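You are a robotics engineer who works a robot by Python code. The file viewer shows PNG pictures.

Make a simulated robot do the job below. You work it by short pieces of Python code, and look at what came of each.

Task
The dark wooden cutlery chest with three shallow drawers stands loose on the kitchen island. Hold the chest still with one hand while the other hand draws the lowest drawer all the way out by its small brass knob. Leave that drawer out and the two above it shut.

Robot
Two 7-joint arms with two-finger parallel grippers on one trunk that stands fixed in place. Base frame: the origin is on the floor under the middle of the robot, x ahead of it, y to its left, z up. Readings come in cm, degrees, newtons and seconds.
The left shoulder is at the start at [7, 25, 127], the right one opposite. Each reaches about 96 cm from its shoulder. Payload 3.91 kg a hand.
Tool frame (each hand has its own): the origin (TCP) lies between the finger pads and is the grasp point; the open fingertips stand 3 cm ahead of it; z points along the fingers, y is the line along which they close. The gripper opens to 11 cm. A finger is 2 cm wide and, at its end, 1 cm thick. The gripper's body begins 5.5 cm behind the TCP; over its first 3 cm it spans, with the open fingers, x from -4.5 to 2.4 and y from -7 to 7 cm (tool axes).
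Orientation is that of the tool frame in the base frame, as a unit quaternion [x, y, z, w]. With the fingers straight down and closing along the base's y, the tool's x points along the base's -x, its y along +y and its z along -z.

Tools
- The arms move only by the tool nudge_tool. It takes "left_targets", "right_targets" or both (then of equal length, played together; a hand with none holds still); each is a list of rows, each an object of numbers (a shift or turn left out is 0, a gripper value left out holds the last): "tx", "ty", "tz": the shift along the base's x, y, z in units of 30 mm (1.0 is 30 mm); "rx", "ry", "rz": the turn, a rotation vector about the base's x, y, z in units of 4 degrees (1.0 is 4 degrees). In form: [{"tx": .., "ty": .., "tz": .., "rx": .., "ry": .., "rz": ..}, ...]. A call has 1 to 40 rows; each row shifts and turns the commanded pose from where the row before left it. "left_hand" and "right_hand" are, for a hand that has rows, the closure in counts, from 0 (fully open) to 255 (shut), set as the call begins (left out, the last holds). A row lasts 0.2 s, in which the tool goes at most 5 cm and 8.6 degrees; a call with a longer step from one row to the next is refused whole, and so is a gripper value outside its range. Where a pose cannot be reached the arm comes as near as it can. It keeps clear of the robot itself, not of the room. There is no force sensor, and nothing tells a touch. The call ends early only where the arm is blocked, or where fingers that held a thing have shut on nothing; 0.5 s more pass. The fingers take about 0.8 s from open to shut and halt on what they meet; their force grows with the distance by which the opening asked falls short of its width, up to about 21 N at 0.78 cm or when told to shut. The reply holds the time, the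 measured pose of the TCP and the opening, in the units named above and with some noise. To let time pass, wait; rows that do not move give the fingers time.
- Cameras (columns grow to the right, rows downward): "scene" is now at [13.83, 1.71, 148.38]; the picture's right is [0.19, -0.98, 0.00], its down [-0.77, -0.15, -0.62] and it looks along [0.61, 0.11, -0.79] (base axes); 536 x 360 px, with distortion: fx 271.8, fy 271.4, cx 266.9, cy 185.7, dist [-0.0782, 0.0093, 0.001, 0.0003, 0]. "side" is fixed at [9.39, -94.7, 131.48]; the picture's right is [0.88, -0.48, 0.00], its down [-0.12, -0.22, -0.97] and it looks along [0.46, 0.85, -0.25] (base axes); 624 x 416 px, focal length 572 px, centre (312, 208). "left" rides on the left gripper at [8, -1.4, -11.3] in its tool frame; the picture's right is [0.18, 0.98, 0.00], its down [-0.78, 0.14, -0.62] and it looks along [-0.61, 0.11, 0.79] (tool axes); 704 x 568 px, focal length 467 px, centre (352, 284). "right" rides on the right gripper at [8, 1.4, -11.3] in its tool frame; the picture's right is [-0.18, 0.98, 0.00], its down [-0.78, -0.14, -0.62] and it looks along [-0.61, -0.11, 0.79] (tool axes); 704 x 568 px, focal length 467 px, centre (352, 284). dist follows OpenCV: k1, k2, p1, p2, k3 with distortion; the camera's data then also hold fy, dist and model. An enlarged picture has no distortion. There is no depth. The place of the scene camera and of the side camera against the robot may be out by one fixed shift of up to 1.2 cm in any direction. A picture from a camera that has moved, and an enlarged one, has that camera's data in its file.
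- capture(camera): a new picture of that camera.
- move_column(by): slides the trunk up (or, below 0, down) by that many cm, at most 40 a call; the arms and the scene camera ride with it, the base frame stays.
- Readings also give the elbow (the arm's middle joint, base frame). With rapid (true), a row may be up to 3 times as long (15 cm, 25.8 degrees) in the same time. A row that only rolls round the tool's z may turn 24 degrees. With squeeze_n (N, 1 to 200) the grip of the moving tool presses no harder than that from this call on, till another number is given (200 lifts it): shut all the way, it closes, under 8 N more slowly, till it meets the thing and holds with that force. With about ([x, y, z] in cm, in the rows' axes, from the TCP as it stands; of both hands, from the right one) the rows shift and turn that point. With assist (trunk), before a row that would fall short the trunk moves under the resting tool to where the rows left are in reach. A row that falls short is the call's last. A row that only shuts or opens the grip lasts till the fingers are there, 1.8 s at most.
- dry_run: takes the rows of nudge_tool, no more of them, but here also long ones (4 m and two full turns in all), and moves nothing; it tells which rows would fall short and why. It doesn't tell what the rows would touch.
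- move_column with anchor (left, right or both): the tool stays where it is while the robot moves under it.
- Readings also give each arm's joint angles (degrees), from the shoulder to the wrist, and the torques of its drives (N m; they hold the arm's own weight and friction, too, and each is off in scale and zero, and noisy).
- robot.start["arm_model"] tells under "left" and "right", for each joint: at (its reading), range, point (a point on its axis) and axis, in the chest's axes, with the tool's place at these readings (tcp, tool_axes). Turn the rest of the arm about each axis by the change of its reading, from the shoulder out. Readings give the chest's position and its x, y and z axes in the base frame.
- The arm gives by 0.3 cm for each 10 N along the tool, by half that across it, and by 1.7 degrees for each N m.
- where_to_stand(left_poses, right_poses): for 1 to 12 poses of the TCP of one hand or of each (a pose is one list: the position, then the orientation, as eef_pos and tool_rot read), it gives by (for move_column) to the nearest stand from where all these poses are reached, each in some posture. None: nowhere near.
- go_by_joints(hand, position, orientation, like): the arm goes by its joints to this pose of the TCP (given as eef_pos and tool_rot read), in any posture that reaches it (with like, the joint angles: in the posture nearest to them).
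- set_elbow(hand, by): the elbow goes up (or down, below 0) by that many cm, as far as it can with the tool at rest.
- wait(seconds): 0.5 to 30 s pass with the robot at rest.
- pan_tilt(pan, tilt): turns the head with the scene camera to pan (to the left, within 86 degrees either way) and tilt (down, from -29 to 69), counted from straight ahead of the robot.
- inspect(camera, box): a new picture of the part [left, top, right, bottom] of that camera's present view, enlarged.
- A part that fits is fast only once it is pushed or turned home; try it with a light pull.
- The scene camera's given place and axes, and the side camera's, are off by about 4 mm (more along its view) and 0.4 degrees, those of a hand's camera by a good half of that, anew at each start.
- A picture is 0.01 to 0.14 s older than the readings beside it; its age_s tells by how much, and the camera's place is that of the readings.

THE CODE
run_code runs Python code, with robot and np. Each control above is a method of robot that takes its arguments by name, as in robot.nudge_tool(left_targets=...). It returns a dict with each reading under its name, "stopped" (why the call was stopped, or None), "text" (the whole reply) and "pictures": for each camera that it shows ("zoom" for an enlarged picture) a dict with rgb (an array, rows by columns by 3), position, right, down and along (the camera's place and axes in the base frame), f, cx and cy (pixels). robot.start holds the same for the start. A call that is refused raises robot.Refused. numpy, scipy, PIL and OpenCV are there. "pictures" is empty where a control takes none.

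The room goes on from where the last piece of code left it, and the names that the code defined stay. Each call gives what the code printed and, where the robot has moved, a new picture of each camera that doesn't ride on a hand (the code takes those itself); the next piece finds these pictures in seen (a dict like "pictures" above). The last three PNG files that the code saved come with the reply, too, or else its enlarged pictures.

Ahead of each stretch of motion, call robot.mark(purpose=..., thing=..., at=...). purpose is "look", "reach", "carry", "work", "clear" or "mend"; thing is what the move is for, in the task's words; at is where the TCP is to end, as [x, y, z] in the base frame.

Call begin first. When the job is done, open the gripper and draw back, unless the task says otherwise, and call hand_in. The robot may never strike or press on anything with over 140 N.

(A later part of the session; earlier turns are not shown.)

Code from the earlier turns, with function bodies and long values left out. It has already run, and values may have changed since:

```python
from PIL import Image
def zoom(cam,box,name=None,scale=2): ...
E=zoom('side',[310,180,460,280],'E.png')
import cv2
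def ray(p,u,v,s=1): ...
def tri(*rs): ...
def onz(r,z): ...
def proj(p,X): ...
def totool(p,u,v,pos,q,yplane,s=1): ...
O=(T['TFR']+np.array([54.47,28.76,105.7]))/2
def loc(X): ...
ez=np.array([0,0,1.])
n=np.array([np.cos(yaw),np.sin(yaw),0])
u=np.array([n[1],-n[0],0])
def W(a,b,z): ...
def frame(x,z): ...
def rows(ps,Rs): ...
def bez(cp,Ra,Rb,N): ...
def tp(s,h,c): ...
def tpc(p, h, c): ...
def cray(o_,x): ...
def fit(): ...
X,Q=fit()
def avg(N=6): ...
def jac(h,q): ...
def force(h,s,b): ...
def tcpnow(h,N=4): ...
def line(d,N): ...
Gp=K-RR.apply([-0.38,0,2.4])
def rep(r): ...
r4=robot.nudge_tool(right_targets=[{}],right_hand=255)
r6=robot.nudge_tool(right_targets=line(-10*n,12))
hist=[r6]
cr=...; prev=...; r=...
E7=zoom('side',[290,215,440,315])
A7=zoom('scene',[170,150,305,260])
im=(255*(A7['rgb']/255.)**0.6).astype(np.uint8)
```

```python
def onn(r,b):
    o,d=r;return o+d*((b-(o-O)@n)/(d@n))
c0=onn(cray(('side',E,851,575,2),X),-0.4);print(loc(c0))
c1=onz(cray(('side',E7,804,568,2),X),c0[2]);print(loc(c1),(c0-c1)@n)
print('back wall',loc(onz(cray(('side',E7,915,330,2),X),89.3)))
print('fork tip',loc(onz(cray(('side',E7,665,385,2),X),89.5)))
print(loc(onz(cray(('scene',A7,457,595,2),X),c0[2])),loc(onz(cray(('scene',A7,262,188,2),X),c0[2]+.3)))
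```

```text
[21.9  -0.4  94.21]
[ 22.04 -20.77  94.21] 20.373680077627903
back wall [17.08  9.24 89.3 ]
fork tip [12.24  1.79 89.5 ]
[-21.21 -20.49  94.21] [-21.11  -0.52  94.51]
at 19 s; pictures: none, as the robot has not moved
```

```python
Ea=zoom('side',[330,255,434,324])
robot.mark(purpose='clear',thing='brass knob of the lowest drawer',at=[float(x) for x in cr])
r8=robot.nudge_tool(right_targets=[{}],right_hand=120);rep(r8)
Eb=zoom('side',[330,255,434,324],'Eb.png')
def shift(a,b,box):
    g=lambda p:cv2.GaussianBlur(cv2.cvtColor(p['rgb'],cv2.COLOR_RGB2GRAY).astype(np.float32),(0,0),1.2)[box[1]:box[3],box[0]:box[2]]
    w=np.eye(2,3,dtype=np.float32);cc,w=cv2.findTransformECC(g(a),g(b),w,cv2.MOTION_TRANSLATION);return cc,w[:,2]
pc=proj(Eb,c1);print(pc,'px per cm inward',proj(Eb,c1+n)-pc)
print('drawer',shift(Ea,Eb,[290,150,380,380]),'chest',shift(Ea,Eb,[470,20,560,140]))
F8=zoom('right',[265,150,451,300],'F8.png',1)
```

```text
None t 19.5 L [  0.87   8.76 109.77] R [  3.45 -24.65  92.85] cmd [  3.36 -24.81  92.88] w 5.8 FL [-5.84  0.52 17.11] FR [ 0.58 13.67 -0.9 ] [8.6, 3.0, 5.75, 6.7, -0.53, -0.78, -0.17] [-0.301, 0.846, 0.148, 0.415]
[344.5  145.24] px per cm inward [  8.9  -11.61]
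drawer (0.9998068586933925, array([0.  , 0.01], dtype=float32)) chest (0.9998925830841995, array([0., 0.], dtype=float32))
at 19 s; pictures: scene, side, Eb.png, F8.png
```

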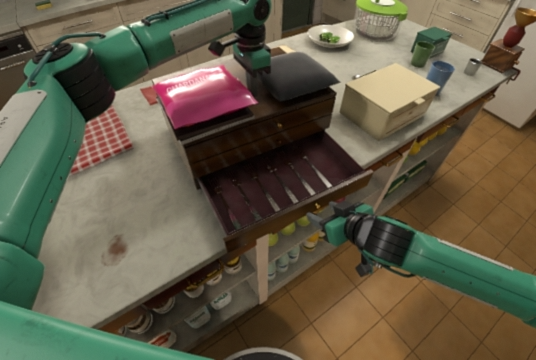

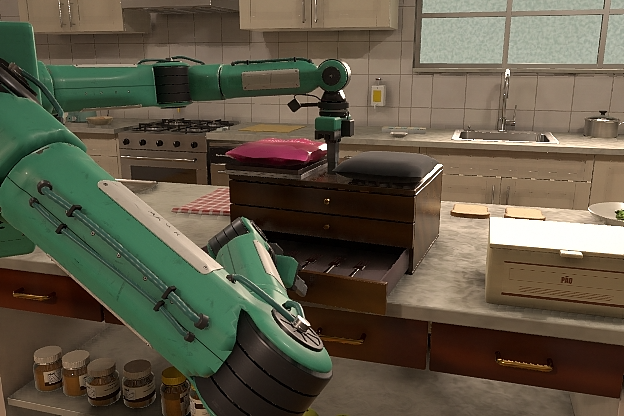

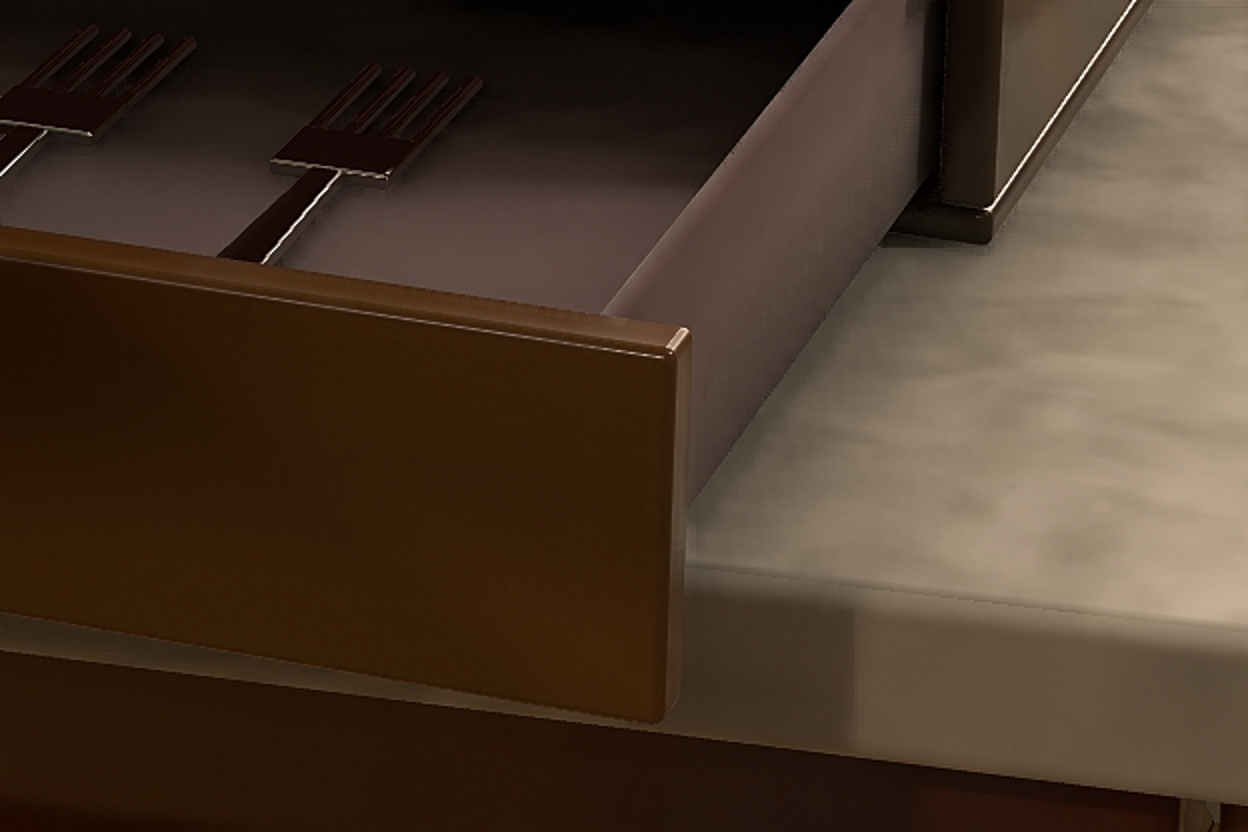

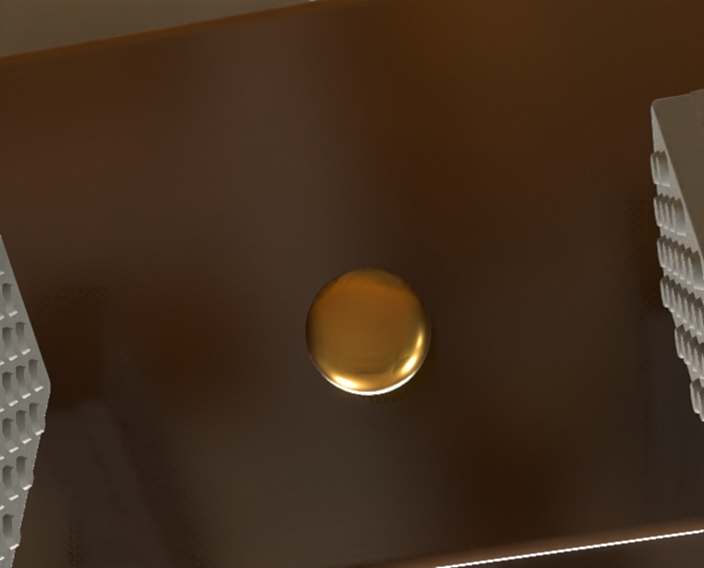

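```python
a_l=line(4*ez,4);a_r=line(-3*n+1.5*ez+1*u,4)
b_l=line(9*ez-3*n,7);b_r=line(-3*n+6*ez+4*u,7)
dr=robot.dry_run(left_targets=a_l+b_l,right_targets=a_r+b_r)['text'];print(dr)
if 'every row is in reach' in dr:
    robot.mark(purpose='clear',thing='cutlery chest and its lowest drawer',at=[float(x) for x in cr-6*n+7.5*ez+5*u])
    r9=robot.nudge_tool(left_targets=a_l,right_targets=a_r,right_hand=0)
    if not r9['stopped']: r9=robot.nudge_tool(left_targets=b_l,right_targets=b_r,left_hand=0)
    cr=cr-6*n+7.5*ez+5*u;rep(r9);print(r9['left_grip_width'])
    Ec=zoom('side',[330,255,434,324])
    Z9=zoom('side',[200,120,500,330],'Z9.png');Z10=zoom('scene',[110,30,440,270],'Z10.png')
    print('drawer',shift(Ea,Ec,[290,150,380,380]),'chest',shift(Ea,Ec,[470,20,560,140]))
```

```text
every row is in reach
None t 23.9 L [  0.79   5.75 122.05] R [  8.45 -30.62 100.25] cmd [  8.36 -30.81 100.38] w 11.0 FL [-0.99 -0.82  2.96] FR [-1.86 13.56  3.55] [6.85, 4.85, 5.71, 4.64, -0.6, -0.87, -0.15] [-0.301, 0.846, 0.148, 0.414]
11.03
drawer (0.9940868916056057, array([ 0.08, -0.02], dtype=float32)) chest (0.9998605845199321, array([ 0.02, -0.  ], dtype=float32))
at 24 s; pictures: scene, side, Z9.png, Z10.png
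```

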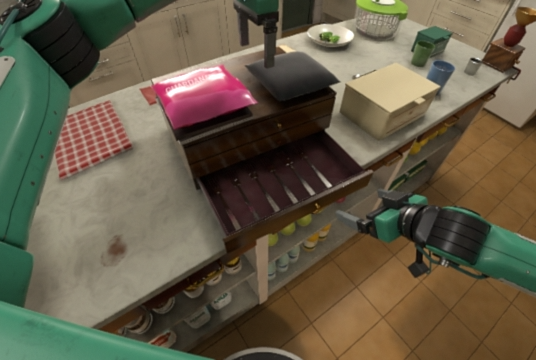

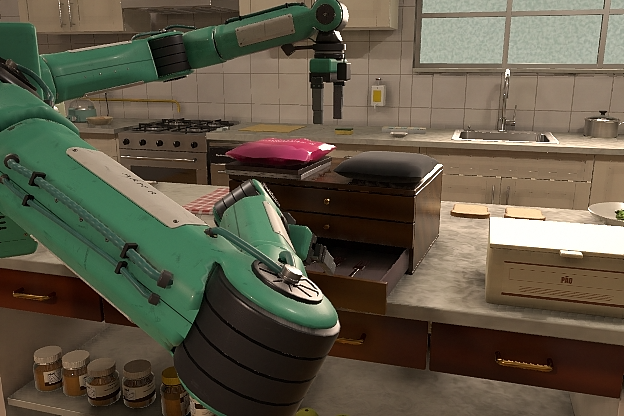

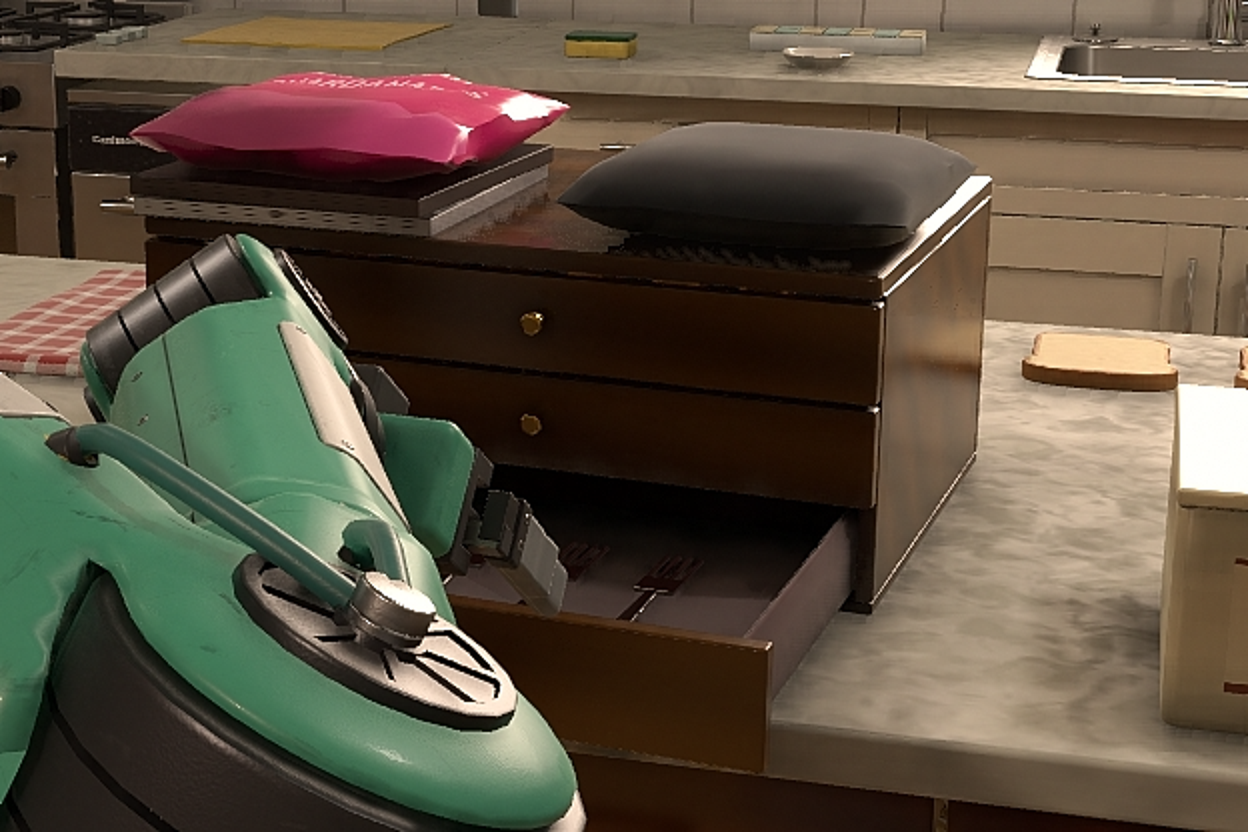

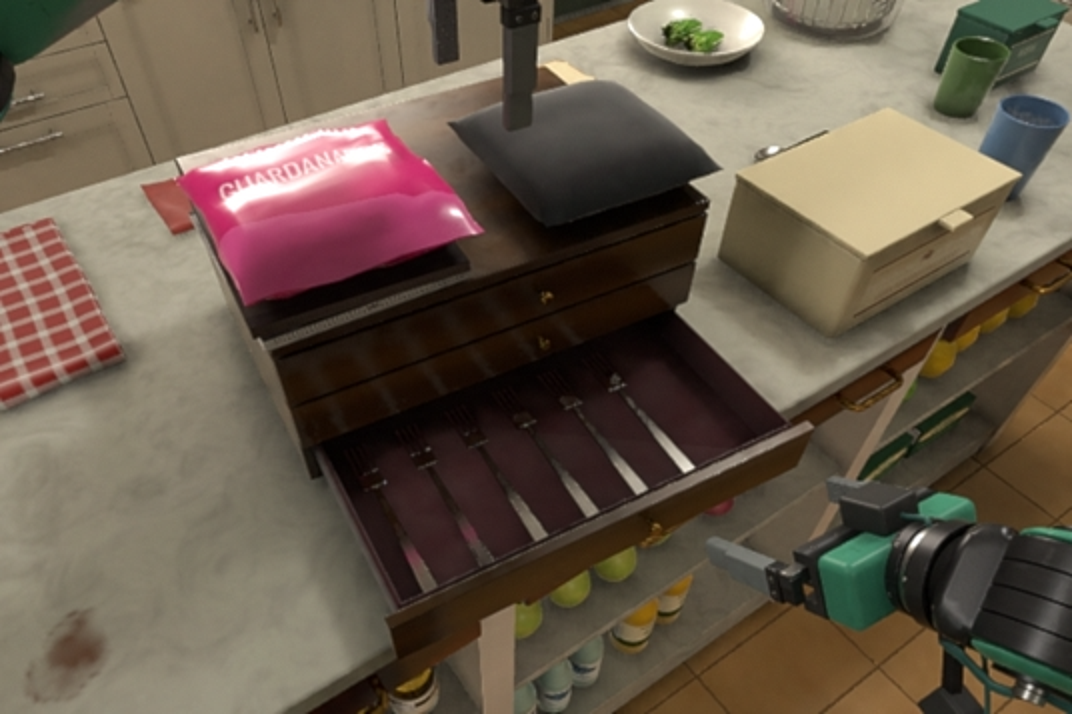

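Request:
hand_in()

```text
Handed in.
```

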